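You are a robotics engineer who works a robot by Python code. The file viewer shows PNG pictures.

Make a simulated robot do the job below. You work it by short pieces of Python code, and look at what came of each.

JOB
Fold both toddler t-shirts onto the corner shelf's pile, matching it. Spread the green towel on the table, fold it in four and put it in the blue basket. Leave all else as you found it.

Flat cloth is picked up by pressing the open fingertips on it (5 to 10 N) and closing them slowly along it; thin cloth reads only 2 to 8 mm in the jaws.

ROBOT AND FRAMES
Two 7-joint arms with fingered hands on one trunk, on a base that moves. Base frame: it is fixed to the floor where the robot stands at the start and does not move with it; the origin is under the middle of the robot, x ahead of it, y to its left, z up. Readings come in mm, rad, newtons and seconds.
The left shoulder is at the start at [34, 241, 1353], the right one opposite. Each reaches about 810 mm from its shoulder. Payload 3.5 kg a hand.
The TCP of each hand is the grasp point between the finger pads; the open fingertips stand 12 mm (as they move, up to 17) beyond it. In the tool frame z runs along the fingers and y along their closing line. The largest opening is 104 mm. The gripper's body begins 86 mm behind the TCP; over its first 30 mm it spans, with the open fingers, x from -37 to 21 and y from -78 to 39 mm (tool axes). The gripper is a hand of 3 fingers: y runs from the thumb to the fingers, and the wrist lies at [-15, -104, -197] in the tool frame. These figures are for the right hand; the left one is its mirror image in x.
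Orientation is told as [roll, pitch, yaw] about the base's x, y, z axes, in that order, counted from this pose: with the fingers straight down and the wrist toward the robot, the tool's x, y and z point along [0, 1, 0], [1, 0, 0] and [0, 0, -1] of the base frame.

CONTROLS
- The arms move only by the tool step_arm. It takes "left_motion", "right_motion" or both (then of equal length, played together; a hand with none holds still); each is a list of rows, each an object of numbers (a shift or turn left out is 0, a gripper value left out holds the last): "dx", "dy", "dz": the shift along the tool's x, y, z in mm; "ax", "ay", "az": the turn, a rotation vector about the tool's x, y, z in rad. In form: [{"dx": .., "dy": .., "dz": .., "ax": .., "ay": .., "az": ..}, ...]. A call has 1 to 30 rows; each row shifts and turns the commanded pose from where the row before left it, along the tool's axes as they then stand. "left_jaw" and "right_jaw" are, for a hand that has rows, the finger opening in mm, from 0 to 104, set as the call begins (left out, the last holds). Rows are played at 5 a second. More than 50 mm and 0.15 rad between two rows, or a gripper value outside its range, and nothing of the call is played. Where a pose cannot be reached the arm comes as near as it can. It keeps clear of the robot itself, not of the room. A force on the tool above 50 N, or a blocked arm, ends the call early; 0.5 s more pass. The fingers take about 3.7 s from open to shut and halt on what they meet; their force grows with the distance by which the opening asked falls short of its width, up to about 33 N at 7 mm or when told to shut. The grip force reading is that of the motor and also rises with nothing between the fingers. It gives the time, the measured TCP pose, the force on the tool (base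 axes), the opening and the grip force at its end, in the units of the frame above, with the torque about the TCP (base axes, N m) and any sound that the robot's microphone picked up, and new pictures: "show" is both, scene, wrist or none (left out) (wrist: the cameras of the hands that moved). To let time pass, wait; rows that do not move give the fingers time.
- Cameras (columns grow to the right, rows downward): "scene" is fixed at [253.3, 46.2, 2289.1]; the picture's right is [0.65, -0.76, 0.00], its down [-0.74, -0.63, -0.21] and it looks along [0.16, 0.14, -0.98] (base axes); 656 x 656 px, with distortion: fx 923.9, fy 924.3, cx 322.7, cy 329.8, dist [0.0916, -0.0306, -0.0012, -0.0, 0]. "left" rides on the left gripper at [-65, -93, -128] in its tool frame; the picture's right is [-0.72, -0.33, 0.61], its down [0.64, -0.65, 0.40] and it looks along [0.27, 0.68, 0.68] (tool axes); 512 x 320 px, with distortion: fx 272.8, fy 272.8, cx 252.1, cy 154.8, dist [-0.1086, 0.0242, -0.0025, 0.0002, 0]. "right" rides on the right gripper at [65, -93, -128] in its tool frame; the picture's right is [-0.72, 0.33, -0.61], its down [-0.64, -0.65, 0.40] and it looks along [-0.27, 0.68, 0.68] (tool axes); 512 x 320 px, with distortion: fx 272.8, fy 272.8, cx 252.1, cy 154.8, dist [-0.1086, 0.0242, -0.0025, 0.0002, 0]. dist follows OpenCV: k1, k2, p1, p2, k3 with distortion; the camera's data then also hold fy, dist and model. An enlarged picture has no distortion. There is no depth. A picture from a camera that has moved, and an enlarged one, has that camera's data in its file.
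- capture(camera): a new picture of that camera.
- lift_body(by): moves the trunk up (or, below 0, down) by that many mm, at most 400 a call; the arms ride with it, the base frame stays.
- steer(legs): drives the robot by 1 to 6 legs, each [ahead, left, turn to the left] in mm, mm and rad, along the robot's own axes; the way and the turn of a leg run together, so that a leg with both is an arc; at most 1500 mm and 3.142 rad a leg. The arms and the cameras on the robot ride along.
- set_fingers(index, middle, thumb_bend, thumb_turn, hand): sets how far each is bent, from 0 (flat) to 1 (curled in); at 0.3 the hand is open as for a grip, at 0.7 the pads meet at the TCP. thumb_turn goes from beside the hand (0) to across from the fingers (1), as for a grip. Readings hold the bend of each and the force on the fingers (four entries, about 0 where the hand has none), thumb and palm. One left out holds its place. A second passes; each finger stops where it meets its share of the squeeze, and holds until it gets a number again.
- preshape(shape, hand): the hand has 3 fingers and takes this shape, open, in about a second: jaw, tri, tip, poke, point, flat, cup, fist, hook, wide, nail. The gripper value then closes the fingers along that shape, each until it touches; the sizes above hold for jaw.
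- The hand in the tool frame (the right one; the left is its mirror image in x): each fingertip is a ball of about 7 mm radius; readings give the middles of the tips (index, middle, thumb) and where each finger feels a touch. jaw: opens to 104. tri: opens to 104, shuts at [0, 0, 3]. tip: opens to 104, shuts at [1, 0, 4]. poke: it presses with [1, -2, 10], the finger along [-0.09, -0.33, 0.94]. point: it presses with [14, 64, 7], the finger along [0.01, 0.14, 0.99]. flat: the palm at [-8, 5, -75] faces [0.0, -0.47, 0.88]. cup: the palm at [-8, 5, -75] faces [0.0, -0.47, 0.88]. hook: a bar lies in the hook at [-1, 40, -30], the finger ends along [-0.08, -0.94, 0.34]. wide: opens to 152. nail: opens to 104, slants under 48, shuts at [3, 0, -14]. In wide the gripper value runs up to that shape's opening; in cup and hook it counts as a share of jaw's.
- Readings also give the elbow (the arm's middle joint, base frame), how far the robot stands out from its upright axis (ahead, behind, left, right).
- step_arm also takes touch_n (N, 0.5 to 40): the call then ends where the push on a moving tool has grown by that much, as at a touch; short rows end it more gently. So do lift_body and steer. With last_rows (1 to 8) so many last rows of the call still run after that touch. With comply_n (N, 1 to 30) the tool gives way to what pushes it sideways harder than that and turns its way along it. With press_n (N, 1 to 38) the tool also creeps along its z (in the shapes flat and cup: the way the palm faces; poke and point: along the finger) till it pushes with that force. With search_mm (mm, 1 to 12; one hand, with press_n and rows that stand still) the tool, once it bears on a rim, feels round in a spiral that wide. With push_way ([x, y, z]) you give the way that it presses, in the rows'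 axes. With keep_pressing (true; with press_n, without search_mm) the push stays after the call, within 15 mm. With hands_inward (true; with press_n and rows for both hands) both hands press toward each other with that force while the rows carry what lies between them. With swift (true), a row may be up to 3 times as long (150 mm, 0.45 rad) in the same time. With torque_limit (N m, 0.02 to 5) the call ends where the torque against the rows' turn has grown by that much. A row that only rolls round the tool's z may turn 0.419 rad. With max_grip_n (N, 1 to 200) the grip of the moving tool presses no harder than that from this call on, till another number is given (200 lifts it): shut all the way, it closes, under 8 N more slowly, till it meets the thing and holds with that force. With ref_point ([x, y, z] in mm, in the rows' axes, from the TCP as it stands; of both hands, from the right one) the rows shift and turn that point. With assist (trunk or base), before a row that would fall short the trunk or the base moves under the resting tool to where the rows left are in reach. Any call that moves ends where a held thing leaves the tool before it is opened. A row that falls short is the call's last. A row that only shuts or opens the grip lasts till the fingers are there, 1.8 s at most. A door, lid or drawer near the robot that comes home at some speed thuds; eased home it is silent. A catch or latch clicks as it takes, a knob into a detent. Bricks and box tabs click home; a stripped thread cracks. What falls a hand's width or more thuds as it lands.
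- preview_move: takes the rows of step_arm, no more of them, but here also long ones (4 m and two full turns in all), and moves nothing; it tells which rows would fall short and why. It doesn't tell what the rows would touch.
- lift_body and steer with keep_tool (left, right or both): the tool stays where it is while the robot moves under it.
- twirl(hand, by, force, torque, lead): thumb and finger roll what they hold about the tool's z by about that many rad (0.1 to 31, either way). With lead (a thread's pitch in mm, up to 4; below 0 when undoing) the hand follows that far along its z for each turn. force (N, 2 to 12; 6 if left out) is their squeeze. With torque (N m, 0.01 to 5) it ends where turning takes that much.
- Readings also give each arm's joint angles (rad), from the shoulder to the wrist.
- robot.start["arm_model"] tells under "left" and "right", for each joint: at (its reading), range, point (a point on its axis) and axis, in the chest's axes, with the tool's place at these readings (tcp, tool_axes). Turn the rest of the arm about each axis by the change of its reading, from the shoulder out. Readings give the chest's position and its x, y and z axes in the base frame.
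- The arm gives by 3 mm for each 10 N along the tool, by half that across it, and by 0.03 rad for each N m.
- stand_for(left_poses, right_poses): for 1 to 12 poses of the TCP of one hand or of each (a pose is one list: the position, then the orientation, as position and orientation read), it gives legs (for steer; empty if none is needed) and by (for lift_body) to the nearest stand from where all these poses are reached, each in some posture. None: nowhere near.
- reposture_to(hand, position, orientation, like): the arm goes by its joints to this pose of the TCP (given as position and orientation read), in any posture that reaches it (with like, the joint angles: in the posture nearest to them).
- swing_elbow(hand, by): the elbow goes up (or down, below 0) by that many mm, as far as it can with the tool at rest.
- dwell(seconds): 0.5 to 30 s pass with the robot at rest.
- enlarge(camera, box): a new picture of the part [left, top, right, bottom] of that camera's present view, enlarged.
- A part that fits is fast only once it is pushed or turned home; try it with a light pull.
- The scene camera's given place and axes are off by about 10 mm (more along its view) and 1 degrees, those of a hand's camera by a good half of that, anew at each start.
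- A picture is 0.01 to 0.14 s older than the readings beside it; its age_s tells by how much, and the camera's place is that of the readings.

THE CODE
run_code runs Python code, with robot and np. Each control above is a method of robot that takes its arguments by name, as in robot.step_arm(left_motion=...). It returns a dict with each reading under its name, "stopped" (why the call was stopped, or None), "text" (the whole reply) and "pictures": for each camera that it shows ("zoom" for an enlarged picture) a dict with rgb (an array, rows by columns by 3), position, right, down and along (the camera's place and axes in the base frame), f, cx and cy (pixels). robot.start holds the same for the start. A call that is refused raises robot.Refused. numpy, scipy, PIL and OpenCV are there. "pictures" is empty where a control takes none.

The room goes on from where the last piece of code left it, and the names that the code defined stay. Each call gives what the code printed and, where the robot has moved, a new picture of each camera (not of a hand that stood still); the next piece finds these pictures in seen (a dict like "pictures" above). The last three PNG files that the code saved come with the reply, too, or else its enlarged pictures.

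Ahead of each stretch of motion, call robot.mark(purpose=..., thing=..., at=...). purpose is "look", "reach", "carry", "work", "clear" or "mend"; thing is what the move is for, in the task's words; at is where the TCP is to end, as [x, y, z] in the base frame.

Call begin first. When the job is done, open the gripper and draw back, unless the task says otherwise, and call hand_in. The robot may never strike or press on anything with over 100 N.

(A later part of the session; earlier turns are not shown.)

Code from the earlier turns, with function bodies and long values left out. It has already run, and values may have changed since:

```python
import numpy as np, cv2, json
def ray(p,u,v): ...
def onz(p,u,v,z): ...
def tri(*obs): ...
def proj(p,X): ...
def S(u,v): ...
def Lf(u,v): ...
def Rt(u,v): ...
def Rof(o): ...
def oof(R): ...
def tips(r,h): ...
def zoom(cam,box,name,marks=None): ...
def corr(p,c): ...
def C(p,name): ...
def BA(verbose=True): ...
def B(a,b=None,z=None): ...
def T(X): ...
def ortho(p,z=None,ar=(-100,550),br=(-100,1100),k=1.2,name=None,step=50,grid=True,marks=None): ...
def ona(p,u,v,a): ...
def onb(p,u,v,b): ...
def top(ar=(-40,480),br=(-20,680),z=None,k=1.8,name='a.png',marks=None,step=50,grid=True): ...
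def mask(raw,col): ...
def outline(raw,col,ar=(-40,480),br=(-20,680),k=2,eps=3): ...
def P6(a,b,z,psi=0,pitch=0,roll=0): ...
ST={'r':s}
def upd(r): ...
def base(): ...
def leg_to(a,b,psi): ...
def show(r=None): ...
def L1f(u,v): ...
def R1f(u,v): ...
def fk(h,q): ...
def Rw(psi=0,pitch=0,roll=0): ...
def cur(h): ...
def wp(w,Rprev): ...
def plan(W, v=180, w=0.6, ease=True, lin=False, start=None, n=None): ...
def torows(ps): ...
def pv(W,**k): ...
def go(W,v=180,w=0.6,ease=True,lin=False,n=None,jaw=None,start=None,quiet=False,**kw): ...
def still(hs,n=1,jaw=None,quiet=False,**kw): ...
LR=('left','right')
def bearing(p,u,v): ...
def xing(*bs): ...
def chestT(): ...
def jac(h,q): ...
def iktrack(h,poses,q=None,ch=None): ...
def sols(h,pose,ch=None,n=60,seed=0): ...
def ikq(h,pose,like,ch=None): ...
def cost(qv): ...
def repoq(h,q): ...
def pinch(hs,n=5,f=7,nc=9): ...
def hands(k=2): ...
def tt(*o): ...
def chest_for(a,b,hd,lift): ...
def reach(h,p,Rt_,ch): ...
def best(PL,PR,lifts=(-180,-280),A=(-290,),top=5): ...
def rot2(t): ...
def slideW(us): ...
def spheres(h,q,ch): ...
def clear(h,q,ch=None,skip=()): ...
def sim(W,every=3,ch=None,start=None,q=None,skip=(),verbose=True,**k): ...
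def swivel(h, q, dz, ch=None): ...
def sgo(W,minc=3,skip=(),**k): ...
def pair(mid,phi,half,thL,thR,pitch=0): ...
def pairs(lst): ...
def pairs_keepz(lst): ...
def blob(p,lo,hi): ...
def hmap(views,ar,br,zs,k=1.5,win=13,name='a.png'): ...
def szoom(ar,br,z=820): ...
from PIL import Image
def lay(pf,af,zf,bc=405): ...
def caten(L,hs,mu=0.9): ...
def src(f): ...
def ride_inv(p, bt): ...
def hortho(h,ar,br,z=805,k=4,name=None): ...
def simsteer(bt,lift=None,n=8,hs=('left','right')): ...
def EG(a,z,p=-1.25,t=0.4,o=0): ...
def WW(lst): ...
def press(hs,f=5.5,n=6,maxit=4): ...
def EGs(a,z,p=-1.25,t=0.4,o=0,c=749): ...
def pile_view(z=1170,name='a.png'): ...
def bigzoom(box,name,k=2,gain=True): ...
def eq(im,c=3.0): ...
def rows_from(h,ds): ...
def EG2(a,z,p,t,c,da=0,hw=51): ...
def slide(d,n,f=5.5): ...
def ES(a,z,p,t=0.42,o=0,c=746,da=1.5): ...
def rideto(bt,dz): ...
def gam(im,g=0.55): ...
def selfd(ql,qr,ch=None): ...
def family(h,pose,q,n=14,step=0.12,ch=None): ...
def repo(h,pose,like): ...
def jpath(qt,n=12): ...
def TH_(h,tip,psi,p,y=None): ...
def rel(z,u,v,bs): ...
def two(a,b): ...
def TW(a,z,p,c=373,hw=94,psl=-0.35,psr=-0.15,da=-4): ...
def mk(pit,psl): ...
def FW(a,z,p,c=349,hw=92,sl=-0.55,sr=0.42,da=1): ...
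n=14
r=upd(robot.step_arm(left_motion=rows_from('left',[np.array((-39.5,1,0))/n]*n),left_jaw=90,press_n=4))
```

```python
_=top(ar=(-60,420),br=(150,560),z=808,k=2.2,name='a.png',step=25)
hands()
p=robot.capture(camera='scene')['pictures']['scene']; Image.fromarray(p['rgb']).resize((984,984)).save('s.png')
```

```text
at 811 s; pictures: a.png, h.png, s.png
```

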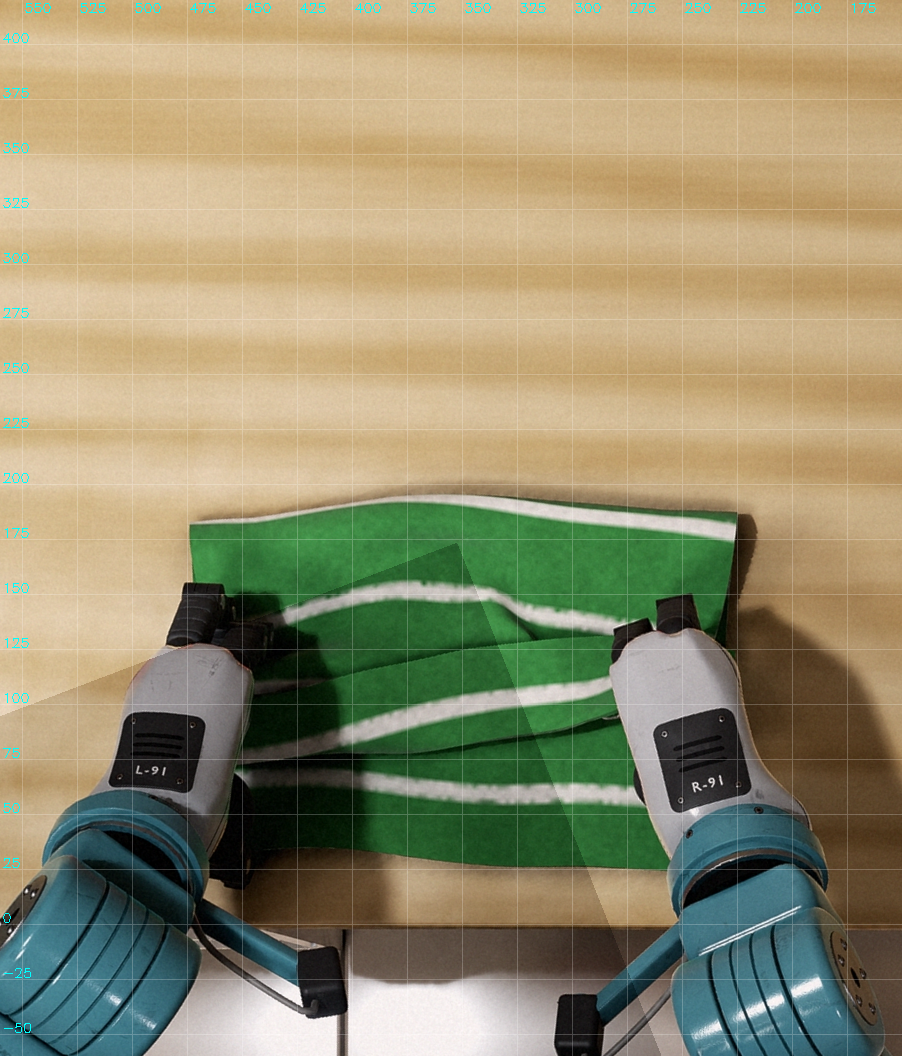

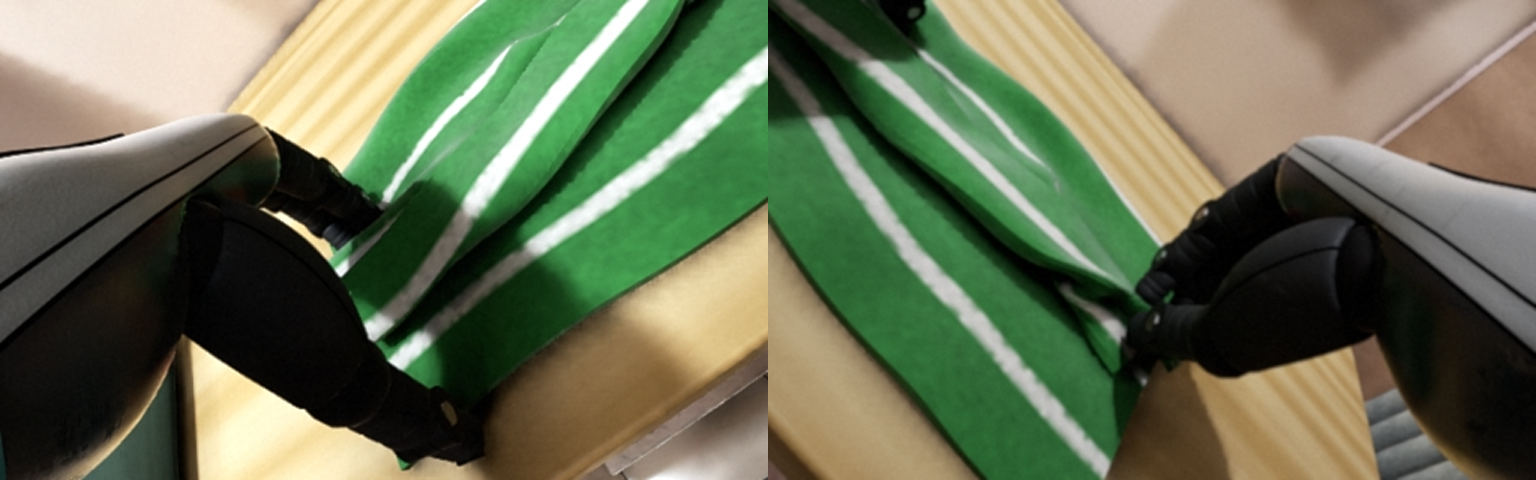

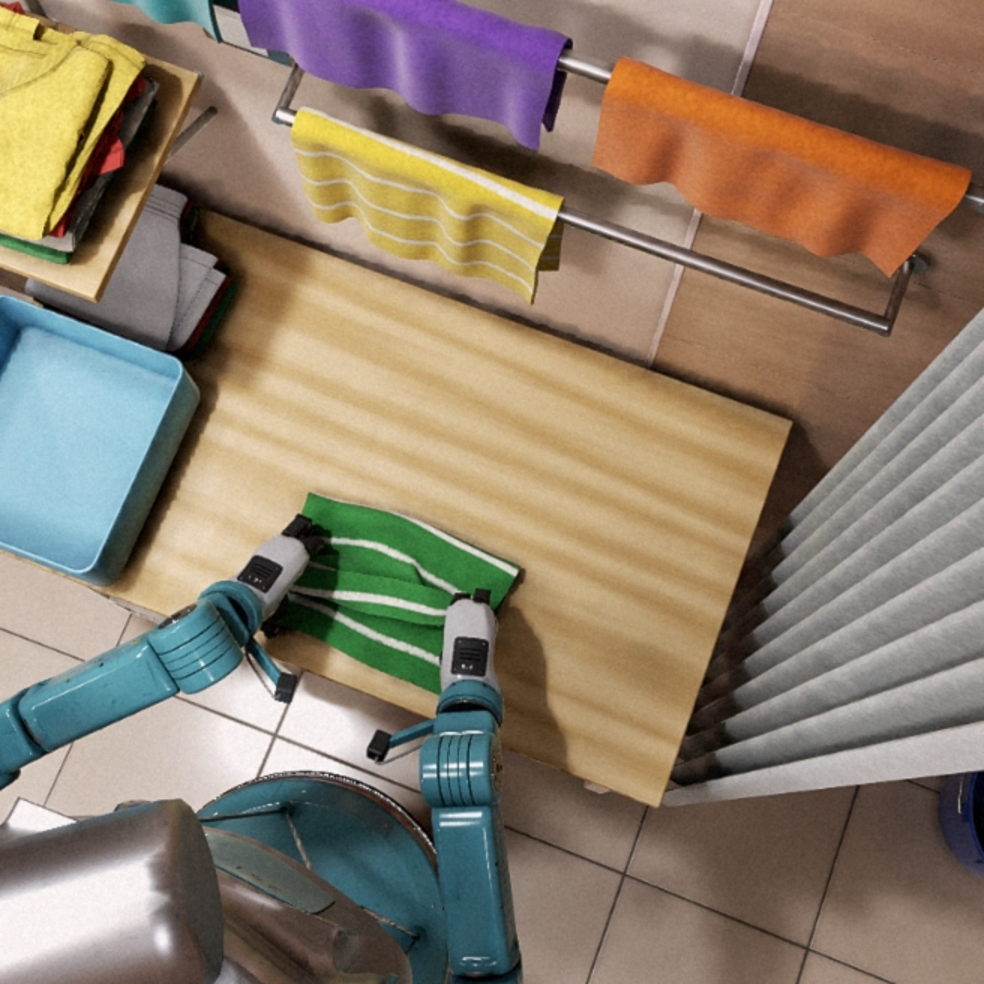

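```python
bl,br_=452,250
W1={'left':[(78,449,836,-0.05,0,0),(100,425,838,-0.2,-0.03,0),(108,417,824,-0.25,-0.04,0)],
    'right':[(106,256,842,0.25,-0.25,0),(110,278,840,0.25,-0.08,0),(112,285,824,0.25,-0.04,0)]}
res=sim(W1,verbose=False)
q1={h:res[h][0][-1][0] for h in LR}; print(selfd(q1['left'],q1['right']))
for ba,lf in [(-386,-140),(-418,-140),(-418,-114)]:
    ch=chest_for(ba,370,0,lf); print('base',ba,lf)
    d=np.array([ba+330.6,0,lf+140.]) if ba<-390 else np.array([-55.,0,0])
    st={h:(res[h][2][-1][0]+d,res[h][2][-1][1]) for h in LR}
    W=WW([EG(0,860,-0.3,.27,-20),EG(-45,860,-0.8,.3,4),EG(-55,800,-1.2,.3,6),EG(-18,790,t=.3,o=2),EG(8,805,t=.3),EG(12,818,t=.3),EG(5,833,t=.3),EG(-10,819,t=.3),EG(5,865,-1.05,.3),EG(20,950,-0.75,.3)])
    r2=sim(W,ch=ch,start=st,q=q1,every=4)
```

```text
left min clearance (65, 'fore', 'basket') row 4 of 4 max err 0 end q [ 0.37  0.23 -0.76  1.99 -0.02 -1.42  0.58] elb [-173.  658.  927.]
right min clearance (90, 'hand', 'table') row 0 of 4 max err 0 end q [ 0.19  0.07 -0.47  2.03 -0.06 -1.39  0.24] elb [-221.  118.  912.]
(9, 'cam', 'cam')
base -386 -140
left min clearance (48, 'thumb', 'unit') row 13 of 19 max err 0 end q [-0.05  0.49 -0.71  2.46 -0.6  -0.84  0.79] elb [-345.  735.  936.]
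   0 [ 53. 417. 824.] elb [-227.  658.  926.] q [ 0.37  0.22 -0.76  2.   -0.03 -1.43  0.58] err 0 0.0 (90, 'hand', 'table')
   4 [-17. 440. 860.] elb [-339.  729.  933.] q [-0.01  0.48 -0.85  2.35 -0.52 -1.06  0.79] err 0 0.0 (126, 'hand', 'table')
   8 [-49. 457. 853.] elb [-436.  737.  962.] q [-0.39  0.49 -0.7   2.13 -1.76 -0.54  1.8 ] err 0 0.0 (127, 'thumb', 'unit')
   12 [-11. 453. 791.] elb [-349.  709.  927.] q [-0.03  0.41 -0.95  1.44 -2.33 -1.08  2.53] err 0 0.0 (66, 'thumb', 'unit')
   16 [  6. 452. 869.] elb [-399.  722.  941.] q [-0.24  0.44 -0.68  2.01 -1.93 -0.53  2.02] err 0 0.0 (92, 'thumb', 'unit')
   19 [ 20. 452. 950.] elb [-345.  735.  936.] q [-0.05  0.49 -0.71  2.46 -0.6  -0.84  0.79] err 0 0.0 (158, 'thumb', 'basket')
right min clearance (55, 'hand', 'table') row 13 of 19 max err 0 end q [-0.21  0.47 -0.46  2.5  -0.4  -0.69  0.61] elb [-386.    5.  944.]
   0 [ 57. 285. 824.] elb [-275.  118.  912.] q [ 0.19  0.08 -0.46  2.04 -0.06 -1.39  0.24] err 0 0.0 (90, 'hand', 'table')
   4 [-17. 262. 860.] elb [-418.   56.  935.] q [-0.3   0.29 -0.46  2.4  -0.28 -0.84  0.35] err 0 0.0 (126, 'hand', 'table')
   8 [-49. 245. 853.] elb [-514.  111.  981.] q [-0.67  0.08 -0.18  2.16 -0.58  0.21  0.49] err 0 0.0 (133, 'hand', 'table')
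   12 [-11. 249. 791.] elb [-432.  165.  933.] q [-0.35 -0.12  0.01  1.47 -0.47  0.96  0.3 ] err 0 0.0 (68, 'hand', 'table')
   16 [  6. 250. 869.] elb [-471.  129.  949.] q [-0.49  0.02 -0.15  2.04 -0.61  0.3   0.54] err 0 0.0 (104, 'hand', 'table')
   19 [ 20. 250. 950.] elb [-386.    5.  944.] q [-0.21  0.47 -0.46  2.5  -0.4  -0.69  0.61] err 0 0.0 (191, 'hand', 'table')
base -418 -140
left min clearance (48, 'thumb', 'unit') row 13 of 19 max err 0 end q [-0.32 -0.4  -0.16  2.38 -2.81  0.72  2.4 ] elb [-444.  489.  950.]
   0 [ 21. 417. 824.] elb [-260.  658.  926.] q [ 0.37  0.22 -0.76  2.   -0.03 -1.43  0.58] err 0 0.0 (90, 'hand', 'table')
   4 [-14. 440. 860.] elb [-346.  720.  929.] q [ 0.07  0.44 -0.79  2.28 -0.41 -1.04  0.75] err 0 0.0 (125, 'hand', 'table')
   8 [-49. 457. 853.] elb [-477.  696.  949.] q [-0.4   0.33 -0.53  2.1  -1.78 -0.32  1.78] err 0 0.0 (127, 'thumb', 'unit')
   12 [-11. 453. 791.] elb [-366.  700.  922.] q [ 0.02  0.37 -0.9   1.39 -2.35 -1.02  2.58] err 0 0.0 (66, 'thumb', 'unit')
   16 [  6. 452. 869.] elb [-421.  700.  931.] q [-0.2   0.35 -0.59  1.96 -1.96 -0.41  2.05] err 0 0.0 (92, 'thumb', 'unit')
   19 [ 20. 452. 950.] elb [-444.  489.  950.] q [-0.32 -0.4  -0.16  2.38 -2.81  0.72  2.4 ] err 0 0.0 (158, 'thumb', 'basket')
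right min clearance (55, 'hand', 'table') row 13 of 19 max err 0 end q [-0.1   0.43 -0.44  2.42 -0.29 -0.7   0.54] elb [-390.   15.  933.]
   0 [ 25. 285. 824.] elb [-308.  118.  912.] q [ 0.19  0.08 -0.47  2.05 -0.06 -1.39  0.24] err 0 0.0 (90, 'hand', 'table')
   4 [-14. 262. 860.] elb [-417.   64.  923.] q [-0.18  0.26 -0.44  2.32 -0.19 -0.88  0.31] err 0 0.0 (125, 'hand', 'table')
   8 [-49. 245. 853.] elb [-517.   97.  960.] q [-0.55  0.13 -0.22  2.12 -0.46  0.12  0.42] err 0 0.0 (133, 'hand', 'table')
   12 [-11. 249. 791.] elb [-440.  154.  923.] q [-0.26 -0.08 -0.04  1.42 -0.4   0.9   0.27] err 0 0.0 (68, 'hand', 'table')
   16 [  6. 250. 869.] elb [-472.  115.  934.] q [-0.38  0.06 -0.19  1.98 -0.5   0.23  0.47] err 0 0.0 (104, 'hand', 'table')
   19 [ 20. 250. 950.] elb [-390.   15.  933.] q [-0.1   0.43 -0.44  2.42 -0.29 -0.7   0.54] err 0 0.0 (191, 'hand', 'table')
base -418 -114
left min clearance (48, 'thumb', 'unit') row 13 of 19 max err 37 end q [-0.4  -0.14 -0.16  2.1  -1.83  0.24  1.65] elb [-478.  564.  964.]
   0 [ 21. 417. 850.] elb [-261.  657.  954.] q [ 0.37  0.22 -0.76  1.98 -0.02 -1.42  0.58] err 0 0.0 (116, 'hand', 'table')
   4 [-14. 440. 860.] elb [-357.  718.  954.] q [ 0.04  0.43 -0.78  2.18 -0.44 -0.95  0.78] err 0 0.0 (125, 'hand', 'table')
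   8 [-49. 457. 853.] elb [-467.  701.  970.] q [-0.36  0.35 -0.57  1.98 -1.92 -0.38  1.97] err 0 0.0 (127, 'thumb', 'unit')
   12 [-11. 453. 791.] elb [-357.  684.  944.] q [ 0.05  0.32 -0.92  1.22 -2.38 -1.09  2.66] err 0 0.0 (66, 'thumb', 'unit')
   16 [  6. 452. 869.] elb [-410.  704.  955.] q [-0.15  0.37 -0.65  1.84 -2.04 -0.49  2.18] err 0 0.0 (92, 'thumb', 'unit')
   19 [ 20. 452. 950.] elb [-478.  564.  964.] q [-0.4  -0.14 -0.16  2.1  -1.83  0.24  1.65] err 37 0.2 (136, 'thumb', 'unit')
right min clearance (55, 'hand', 'table') row 13 of 19 max err 0 end q [-0.15  0.4  -0.42  2.33 -0.32 -0.59  0.54] elb [-404.   23.  958.]
   0 [ 25. 285. 850.] elb [-309.  118.  939.] q [ 0.19  0.08 -0.46  2.02 -0.05 -1.39  0.24] err 0 0.0 (116, 'hand', 'table')
   4 [-14. 262. 860.] elb [-424.   65.  949.] q [-0.2   0.25 -0.43  2.23 -0.2  -0.78  0.32] err 0 0.0 (125, 'hand', 'table')
   8 [-49. 245. 853.] elb [-513.  106.  979.] q [-0.53  0.1  -0.2   2.01 -0.45  0.19  0.4 ] err 0 0.0 (133, 'hand', 'table')
   12 [-11. 249. 791.] elb [-423.  154.  943.] q [-0.2  -0.08 -0.03  1.25 -0.37  0.99  0.23] err 0 0.0 (68, 'hand', 'table')
   16 [  6. 250. 869.] elb [-468.  124.  956.] q [-0.36  0.03 -0.16  1.86 -0.48  0.31  0.43] err 0 0.0 (104, 'hand', 'table')
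   19 [ 20. 250. 950.] elb [-404.   23.  958.] q [-0.15  0.4  -0.42  2.33 -0.32 -0.59  0.54] err 0 0.0 (191, 'hand', 'table')
at 811 s; pictures: none, as the robot has not moved
```

```python
robot.mark(purpose="mend",thing="green towel: let go, press on it to slide it to the table's edge",at=list(B(108,418,818)))
W1={'left':[(78,449,838,-0.05,0,0),(100,428,840,-0.25,-0.03,0),(106,419,826,-0.3,-0.04,0)],
    'right':[(106,255,840,0.25,-0.25,0),(110,276,843,0.3,-0.08,0),(111,283,827,0.3,-0.04,0)]}
r=sgo(W1,n=10,jaw={'left':86,'right':80})
_=top(ar=(-60,260),br=(180,520),z=808,k=2.6,name='a.png',step=25); hands()
```

```text
left min clearance (63, 'fore', 'basket') row 10 of 10 max err 0 end q [ 0.37  0.25 -0.75  2.01  0.03 -1.41  0.54] elb [-173.  665.  928.]
right min clearance (90, 'hand', 'table') row 0 of 10 max err 0 end q [ 0.21  0.11 -0.47  2.04  0.   -1.39  0.21] elb [-217.  108.  913.]
t 813.6 stop: None base [-330.588  369.776   -0.003] chest [-286.  368. 1213.]
  left [104.9 418.6 824. ] rpy [ 0.002 -0.033 -0.3  ] F [-0.1  1.   0.5] gap 85.7 grip 0.1 elb [-173.  663.  928.] q [ 0.37  0.25 -0.75  2.    0.02 -1.41  0.53]
  right [111.5 283.4 826.6] rpy [-0.    -0.033  0.301] F [ 0.6 -0.3 -1.1] gap 80.2 grip 0.1 elb [-201.   81.  919.] q [ 0.27  0.2  -0.56  2.04  0.05 -1.4   0.33]
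at 814 s; pictures: scene, right, left, a.png, h.png
```

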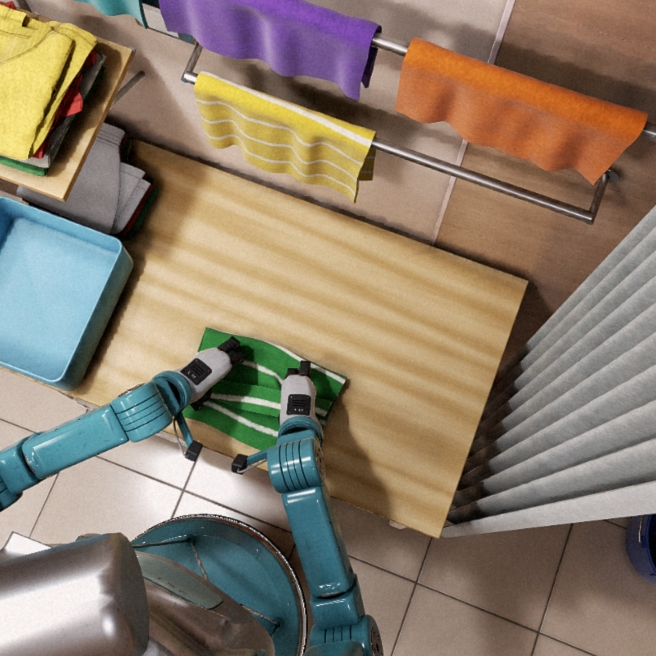

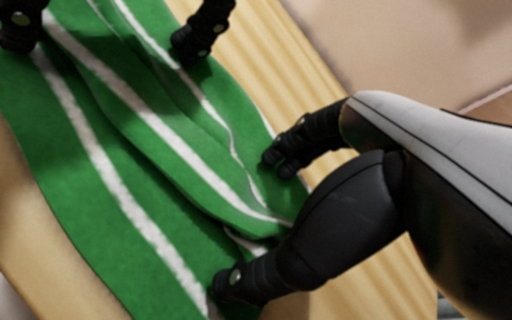

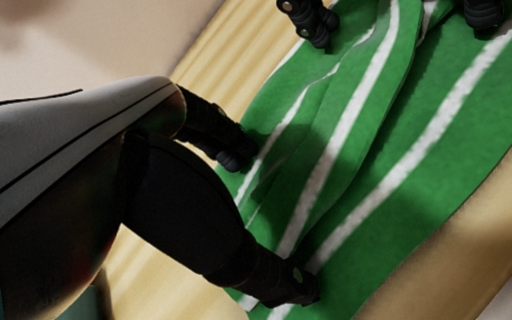

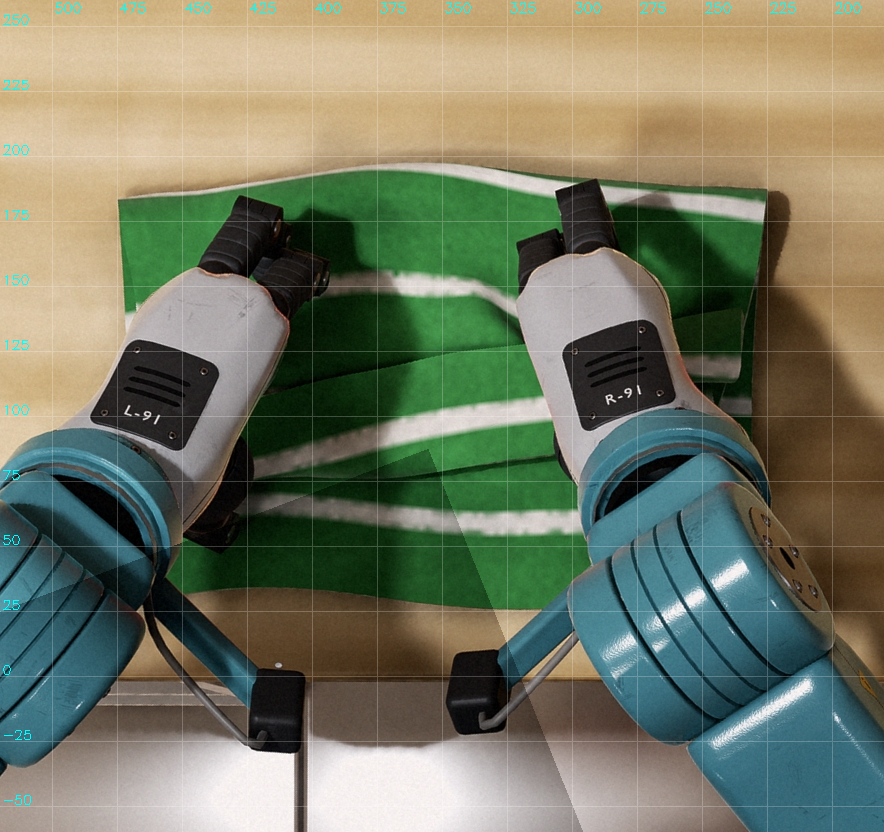

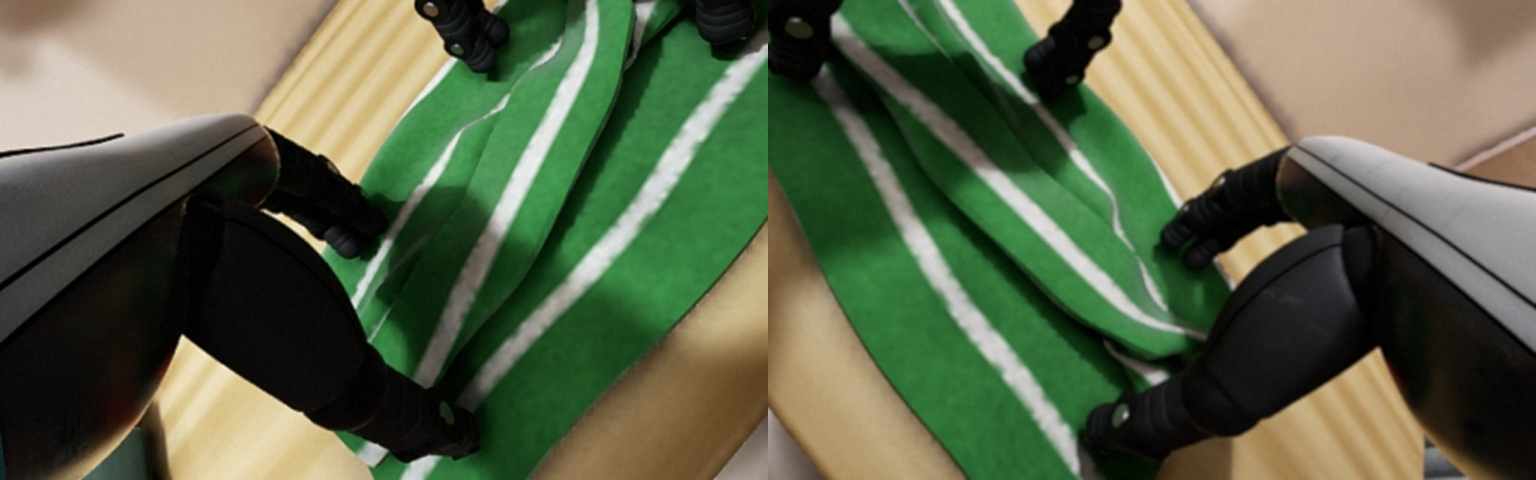

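```python
robot.mark(purpose="mend",thing="green towel: slide its edge over the table's edge",at=list(B(53,419,815)))
r=press(LR)
if not r['stopped']: r=slide(np.array([-51.,0,0]),6)
_=top(ar=(-80,240),br=(180,520),z=805,k=2.6,name='a.png',step=25); hands()
```

```text
pressed [(815.3, 4.1), (814.1, 6.2)]
t 817.1 stop: None base [-330.683  369.809   -0.003] chest [-287.  368. 1213.]
  left [ 55.6 419.2 815.6] rpy [ 0.002 -0.035 -0.3  ] F [0.  1.9 7.2] gap 83.4 grip 4.0 elb [-212.  673.  920.] q [ 0.24  0.28 -0.79  2.13 -0.08 -1.42  0.57]
  right [ 62.5 283.5 814.3] rpy [-0.002 -0.04   0.302] F [ 4.7 -0.1  6.7] gap 63.4 grip 1.3 elb [-247.   70.  914.] q [ 0.11  0.24 -0.59  2.16 -0.04 -1.37  0.36]
at 817 s; pictures: scene, right, left, a.png, h.png
```

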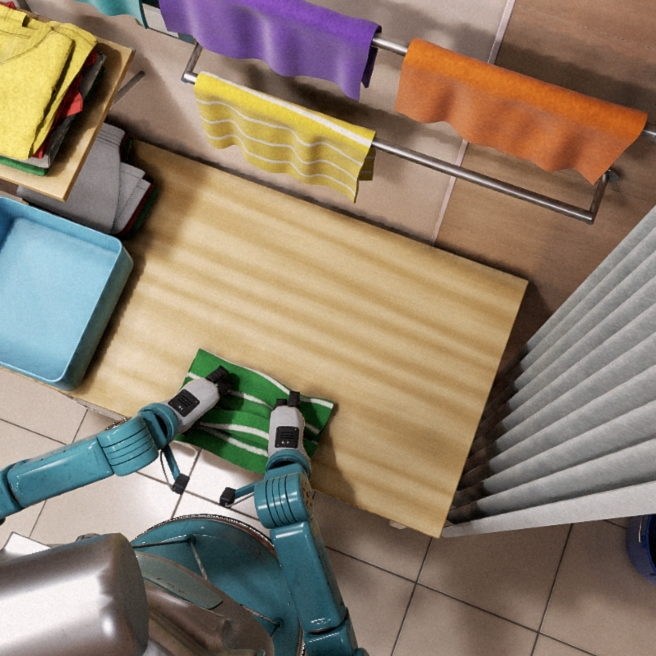

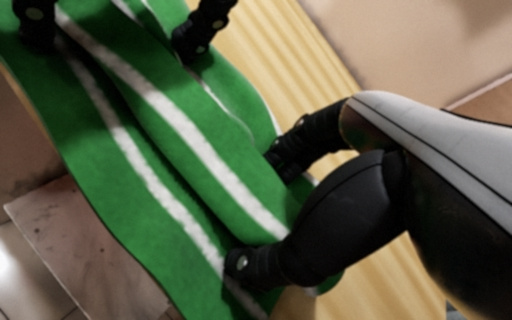

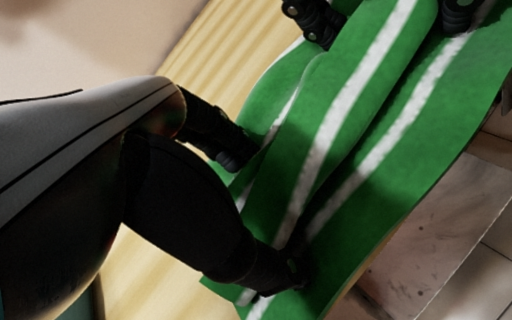

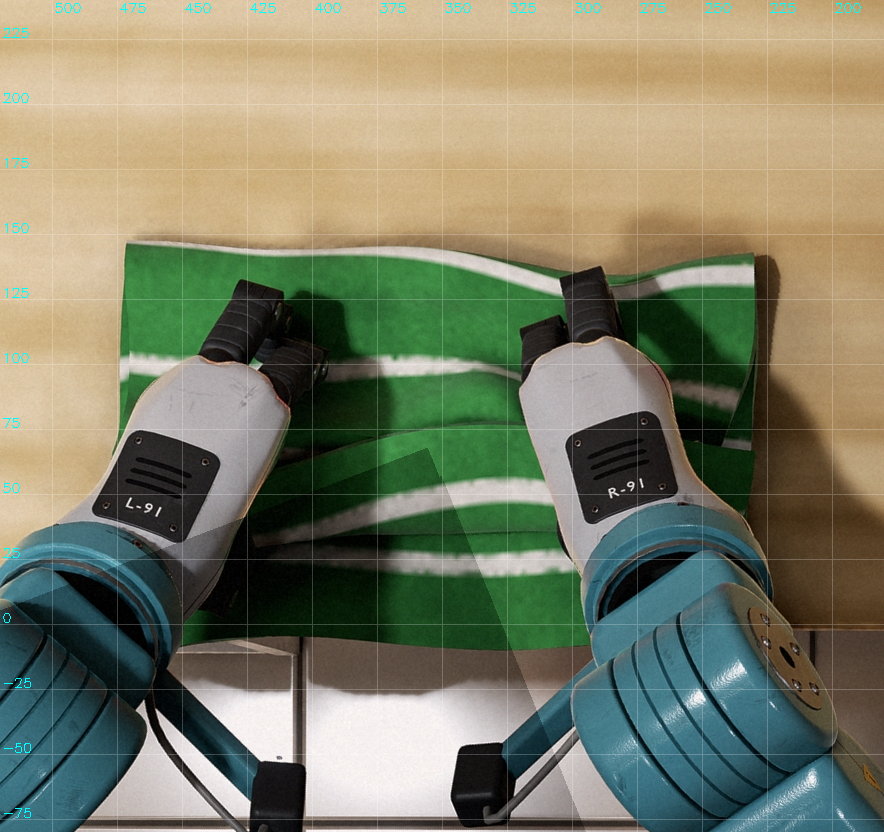

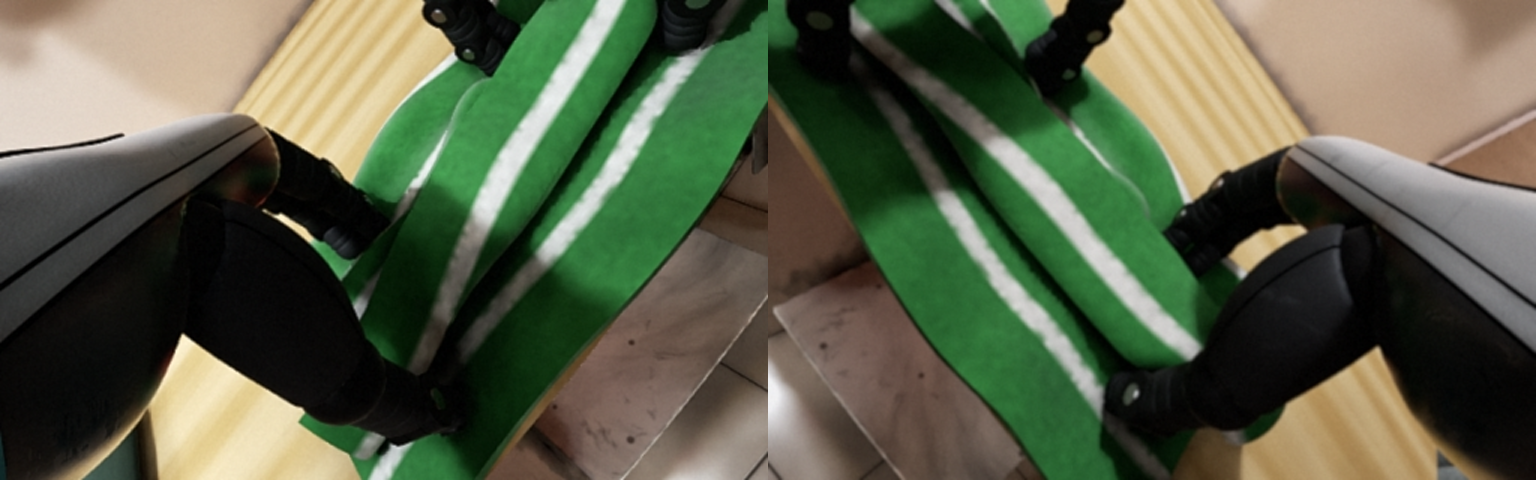

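```python
hortho('left',(-60,100),(330,510),z=803,k=4)
hortho('right',(-60,100),(190,370),z=803,k=4)
r=ST['r']
for h in LR: print(h,np.array([T(x) for x in tips(r,h)]).round(1), r[h+'_finger forces'], r[h+'_bend'])
```

```text
left [[ 97.6 400.7 812.1]
 [105.7 416.  813.3]
 [ 16.2 432.8 810.8]] [0.0, 0.1, 0.0, 0.0, 0.0, 0.1] [0.39, 0.37, 0.39, 1.0]
right [[ 99.4 301.5 812. ]
 [105.7 286.  813.2]
 [ 29.7 272.  810. ]] [0.0, 0.0, 0.0, 0.0, 0.0, 0.0] [0.44, 0.43, 0.47, 1.0]
at 817 s; pictures: ol.png, or.png
```

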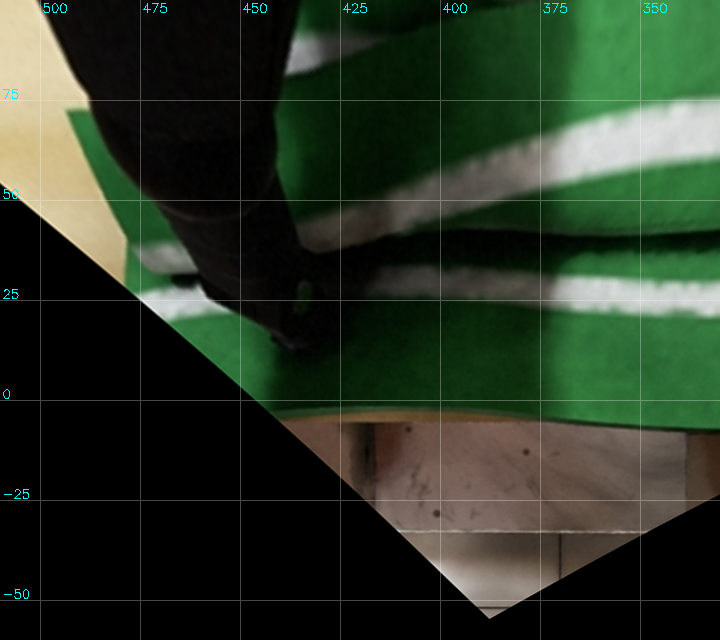

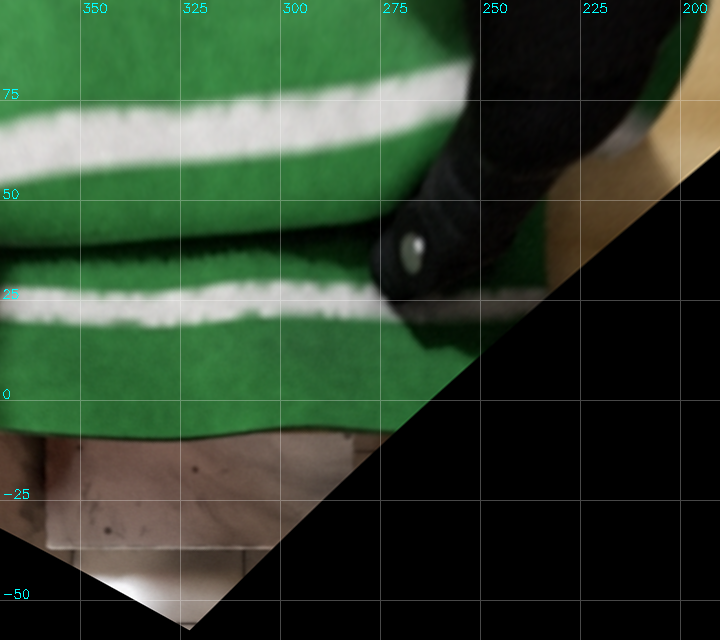

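```python
r=upd(robot.step_arm(**{h+'_motion':rows_from(h,[np.array([-24.,0,0])/5]*5) for h in LR},press_n=4.5,left_jaw=88,right_jaw=78)); show()
for h in LR: print(h,np.array([T(x) for x in tips(r,h)]).round(1))
hortho('left',(-60,100),(330,510),z=803,k=4)
hortho('right',(-60,100),(190,370),z=803,k=4)
_=top(ar=(-80,240),br=(180,520),z=805,k=2.6,name='a.png',step=25)
```

```text
t 818.8 stop: None base [-330.588  369.776   -0.003] chest [-287.  368. 1213.]
  left [ 32.2 418.7 814.2] rpy [ 0.002 -0.044 -0.298] F [1.5 1.  3.3] gap 86.2 grip 0.0 elb [-231.  678.  918.] q [ 0.17  0.3  -0.82  2.2  -0.14 -1.43  0.6 ]
  right [ 38.2 283.6 813.7] rpy [ 0.    -0.044  0.299] F [ 0.7 -0.2  5.8] gap 76.1 grip 14.4 elb [-268.   66.  914.] q [ 0.04  0.26 -0.61  2.23 -0.09 -1.37  0.38]
left [[ 79.  397.6 812.5]
 [ 85.4 414.  812.3]
 [-17.3 433.9 808.9]]
right [[ 78.4 302.  812. ]
 [ 86.6 286.9 811.6]
 [ -3.7 270.6 808.3]]
at 820 s; pictures: scene, right, left, ol.png, or.png, a.png
```

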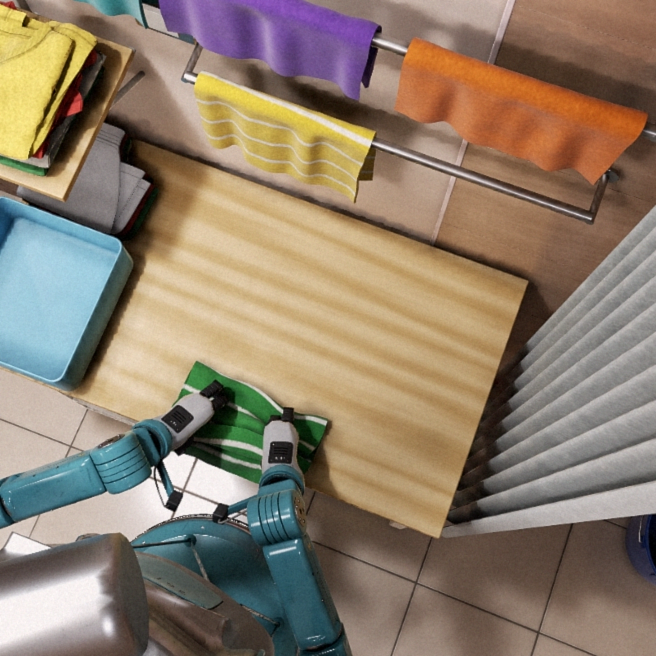

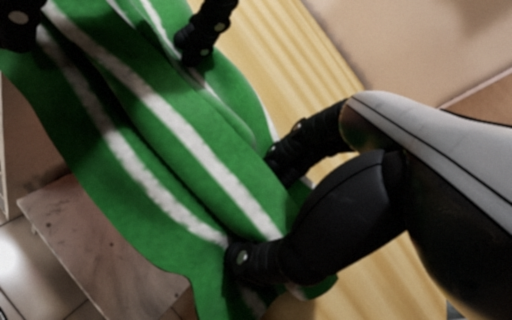

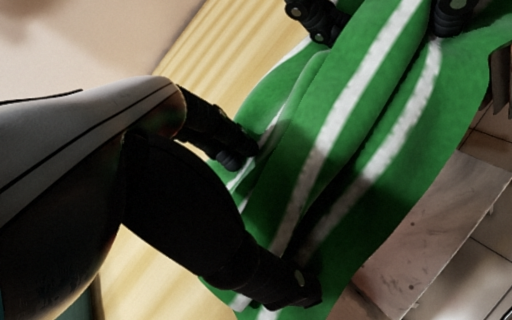

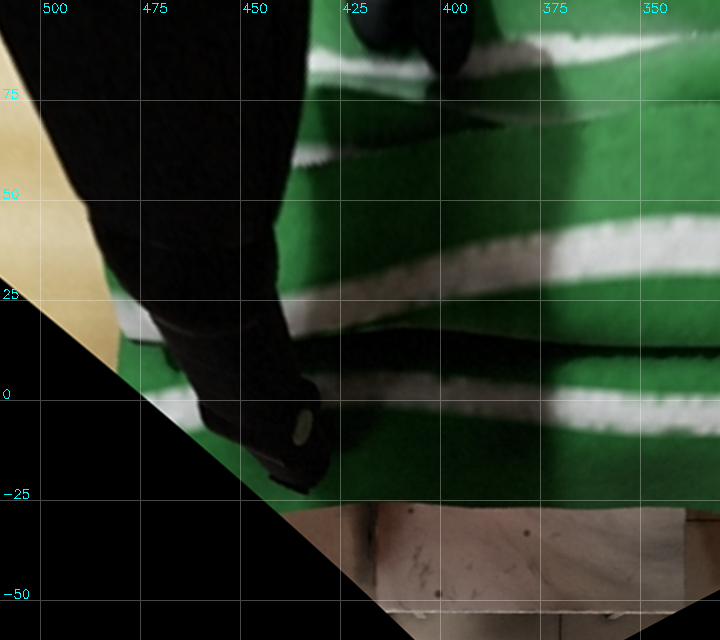

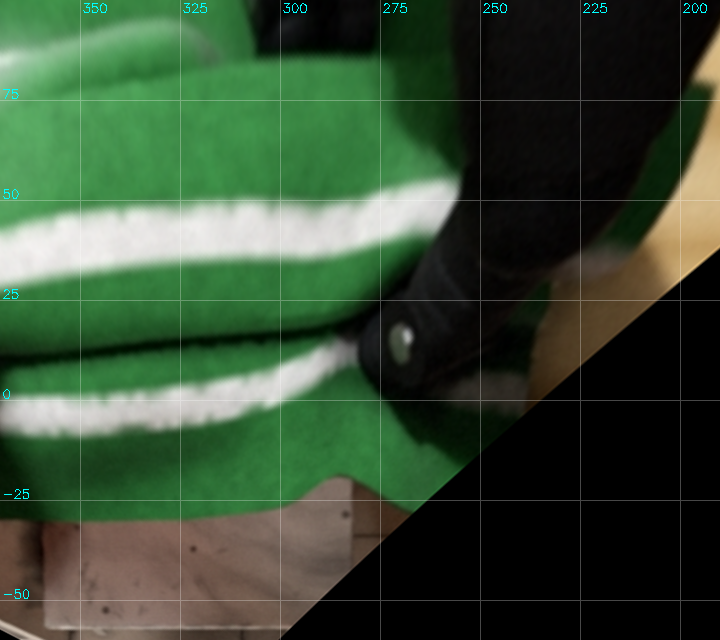

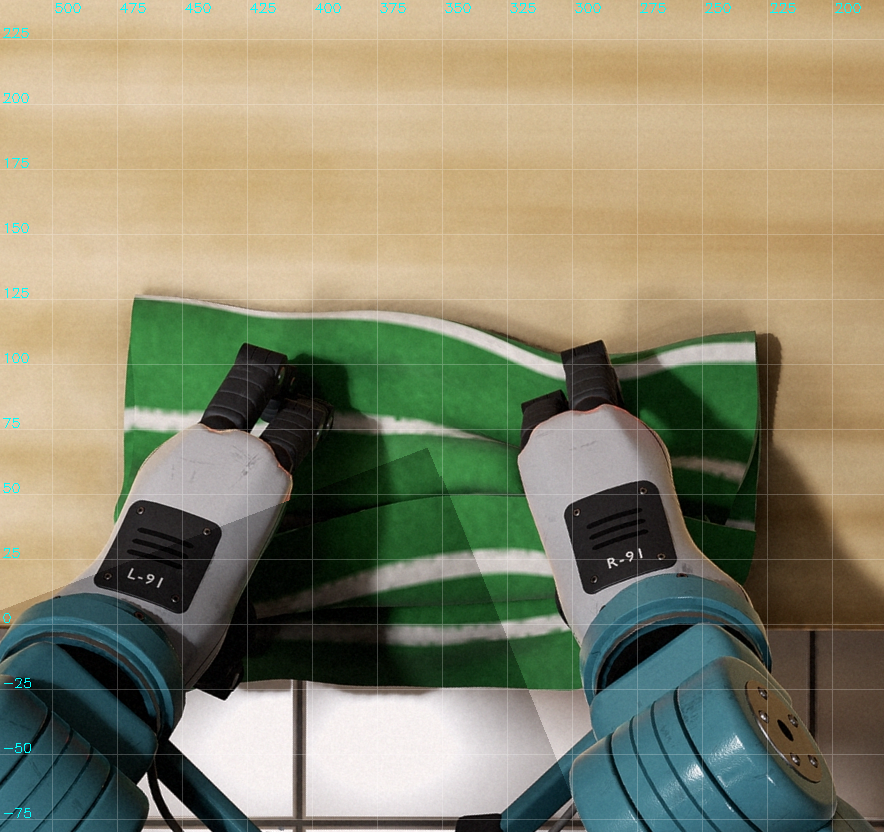

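```python
bl,br_=452,254
robot.mark(purpose="reach",thing="green towel: the two corners of its overhanging edge",at=list(B(-50,460,800)))
r=sgo({'left':[(32,420,835,-0.3,-0.04,0),(32,445,858,-0.36,-0.25,0)],'right':[(38,283,835,0.3,-0.04,0),(34,282,858,0.36,-0.25,0)]},n=5,quiet=True)
r=upd(robot.steer(legs=[leg_to(-418,356,0)])); show()
_=top(ar=(-80,200),br=(180,520),z=805,k=2.6,name='a.png',step=25)
W=WW([EG(-55,850,-0.8,.42,10),EG(-55,800,-1.2,.42,10)])
res=sim(W,every=2)
```

```text
left min clearance (80, 'hand', 'table') row 0 of 5 max err 0 end q [ 0.09  0.48 -0.78  2.39 -0.17 -1.25  0.61] elb [-255.  729.  933.]
right min clearance (79, 'hand', 'table') row 0 of 5 max err 0 end q [-0.05  0.35 -0.61  2.39 -0.13 -1.2   0.38] elb [-294.   39.  922.]
t 821.5 stop: stopped in row 4 (right hand): the held thing left the tool; the commanded pose is now the measured one base [-330.683  369.809   -0.003] chest [-287.  368. 1213.]
  left [ 30.9 436.8 854.2] rpy [-0.002 -0.19  -0.347] F [-1.4  1.2  0. ] gap 87.0 grip 0.0 elb [-246.  711.  927.] q [ 0.12  0.42 -0.79  2.37 -0.15 -1.34  0.58]
  right [ 33.3 282.  854.1] rpy [-0.002 -0.19   0.348] F [ 0.1 -0.4 -0.5] gap 74.5 grip 0.1 elb [-284.   47.  919.] q [-0.02  0.32 -0.61  2.38 -0.11 -1.29  0.37]
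t 822.9 stop: None base [-416.767  352.814    0.002] chest [-374.  354. 1213.]
  left [-56.8 424.7 854.6] rpy [-0.002 -0.189 -0.342] F [-1.7  0.5  0.4] gap 86.8 grip 0.0 elb [-334.  698.  927.] q [ 0.12  0.42 -0.79  2.37 -0.15 -1.34  0.58]
  right [-53.7 269.8 854.5] rpy [-0.002 -0.19   0.351] F [-0.3 -0.1 -1.2] gap 78.1 grip 0.1 elb [-370.   34.  919.] q [-0.02  0.32 -0.61  2.38 -0.11 -1.29  0.37]
left min clearance (100, 'fing', 'unit') row 10 of 10 max err 0 end q [-0.39 -0.2   0.12  1.58 -0.8   0.97  0.59] elb [-476.  538.  939.]
   0 [-57. 425. 855.] elb [-335.  698.  927.] q [ 0.12  0.42 -0.79  2.37 -0.15 -1.34  0.58] err 0 0.0 (136, 'hand', 'table')
   2 [-56. 440. 854.] elb [-370.  734.  942.] q [-0.01  0.54 -0.76  2.39 -0.28 -1.05  0.67] err 0 0.0 (138, 'hand', 'table')
   4 [-55. 456. 853.] elb [-418.  753.  960.] q [-0.22  0.61 -0.65  2.32 -0.55 -0.64  0.85] err 0 0.0 (136, 'fing', 'unit')
   6 [-55. 462. 850.] elb [-486.  698.  958.] q [-0.45  0.38 -0.38  2.18 -0.97 -0.11  1.07] err 0 0.0 (130, 'thumb', 'unit')
   8 [-55. 462. 828.] elb [-509.  559.  952.] q [-0.51 -0.12  0.    1.89 -0.97  0.62  0.82] err 0 0.0 (114, 'thumb', 'unit')
   10 [-55. 462. 800.] elb [-476.  538.  939.] q [-0.39 -0.2   0.12  1.58 -0.8   0.97  0.59] err 0 0.0 (100, 'fing', 'unit')
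right min clearance (108, 'hand', 'table') row 10 of 10 max err 0 end q [-0.4  -0.01 -0.07  1.58 -0.49  0.85  0.39] elb [-479.  119.  935.]
   0 [-54. 270. 854.] elb [-370.   34.  919.] q [-0.01  0.32 -0.61  2.38 -0.11 -1.29  0.37] err 0 0.0 (135, 'hand', 'table')
   2 [-54. 259. 854.] elb [-408.    5.  934.] q [-0.15  0.42 -0.57  2.39 -0.18 -0.98  0.43] err 0 0.0 (137, 'hand', 'table')
   4 [-55. 248. 853.] elb [-453.   -9.  953.] q [-0.34  0.46 -0.48  2.33 -0.34 -0.54  0.53] err 0 0.0 (137, 'hand', 'table')
   6 [-55. 244. 850.] elb [-493.   23.  958.] q [-0.48  0.34 -0.33  2.18 -0.51 -0.07  0.59] err 0 0.0 (133, 'hand', 'table')
   8 [-55. 244. 828.] elb [-505.   91.  950.] q [-0.5   0.09 -0.16  1.9  -0.55  0.46  0.51] err 0 0.0 (118, 'hand', 'table')
   10 [-55. 244. 800.] elb [-479.  119.  935.] q [-0.4  -0.01 -0.07  1.58 -0.49  0.85  0.39] err 0 0.0 (108, 'hand', 'table')
at 823 s; pictures: scene, right, left, a.png
```

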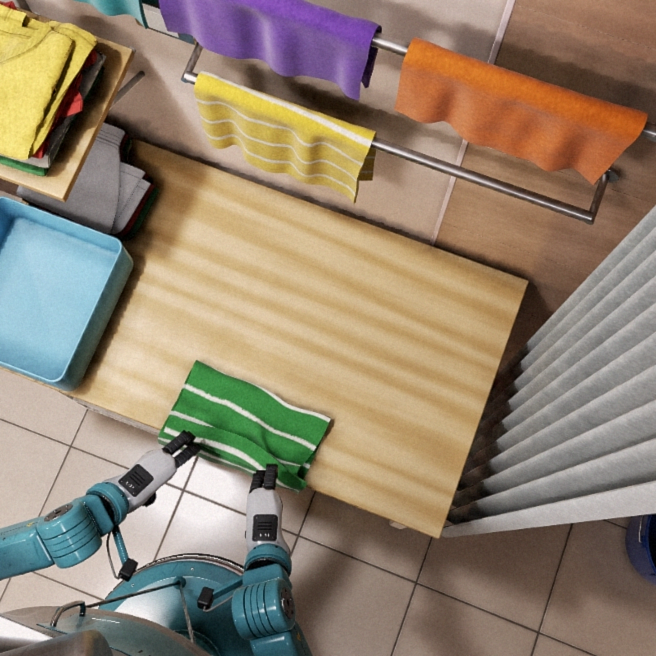

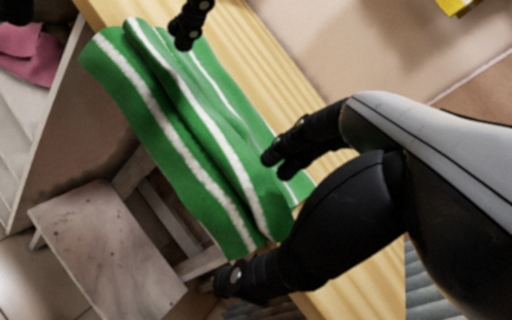

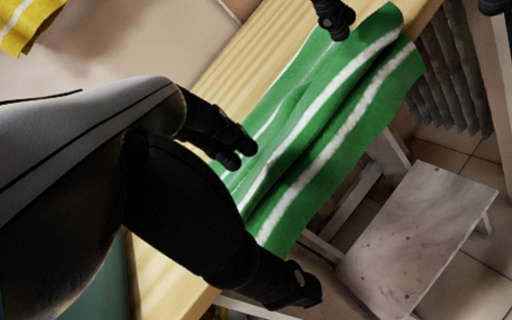

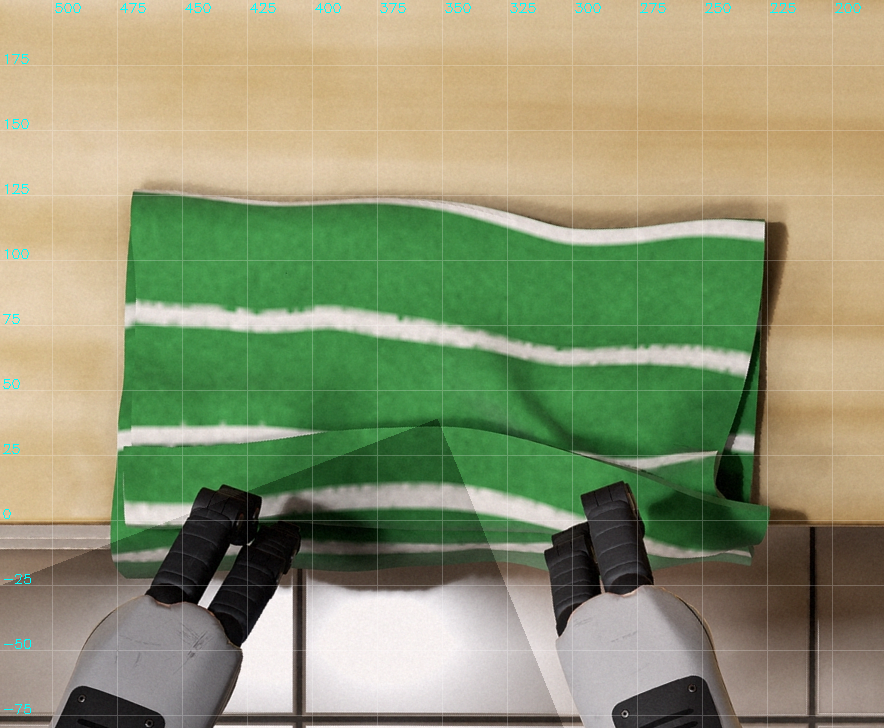

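```python
pl=robot.enlarge(camera='left',box=[200,0,456,290])['pictures']['zoom']; Image.fromarray(pl['rgb']).save('zl.png')
pr=robot.enlarge(camera='right',box=[60,0,330,290])['pictures']['zoom']; Image.fromarray(pr['rgb']).save('zr.png')
ps=robot.enlarge(camera='scene',box=[240,390,350,500])['pictures']['zoom']; Image.fromarray(ps['rgb']).save('zs.png')
```

```text
at 823 s; pictures: zl.png, zr.png, zs.png
```

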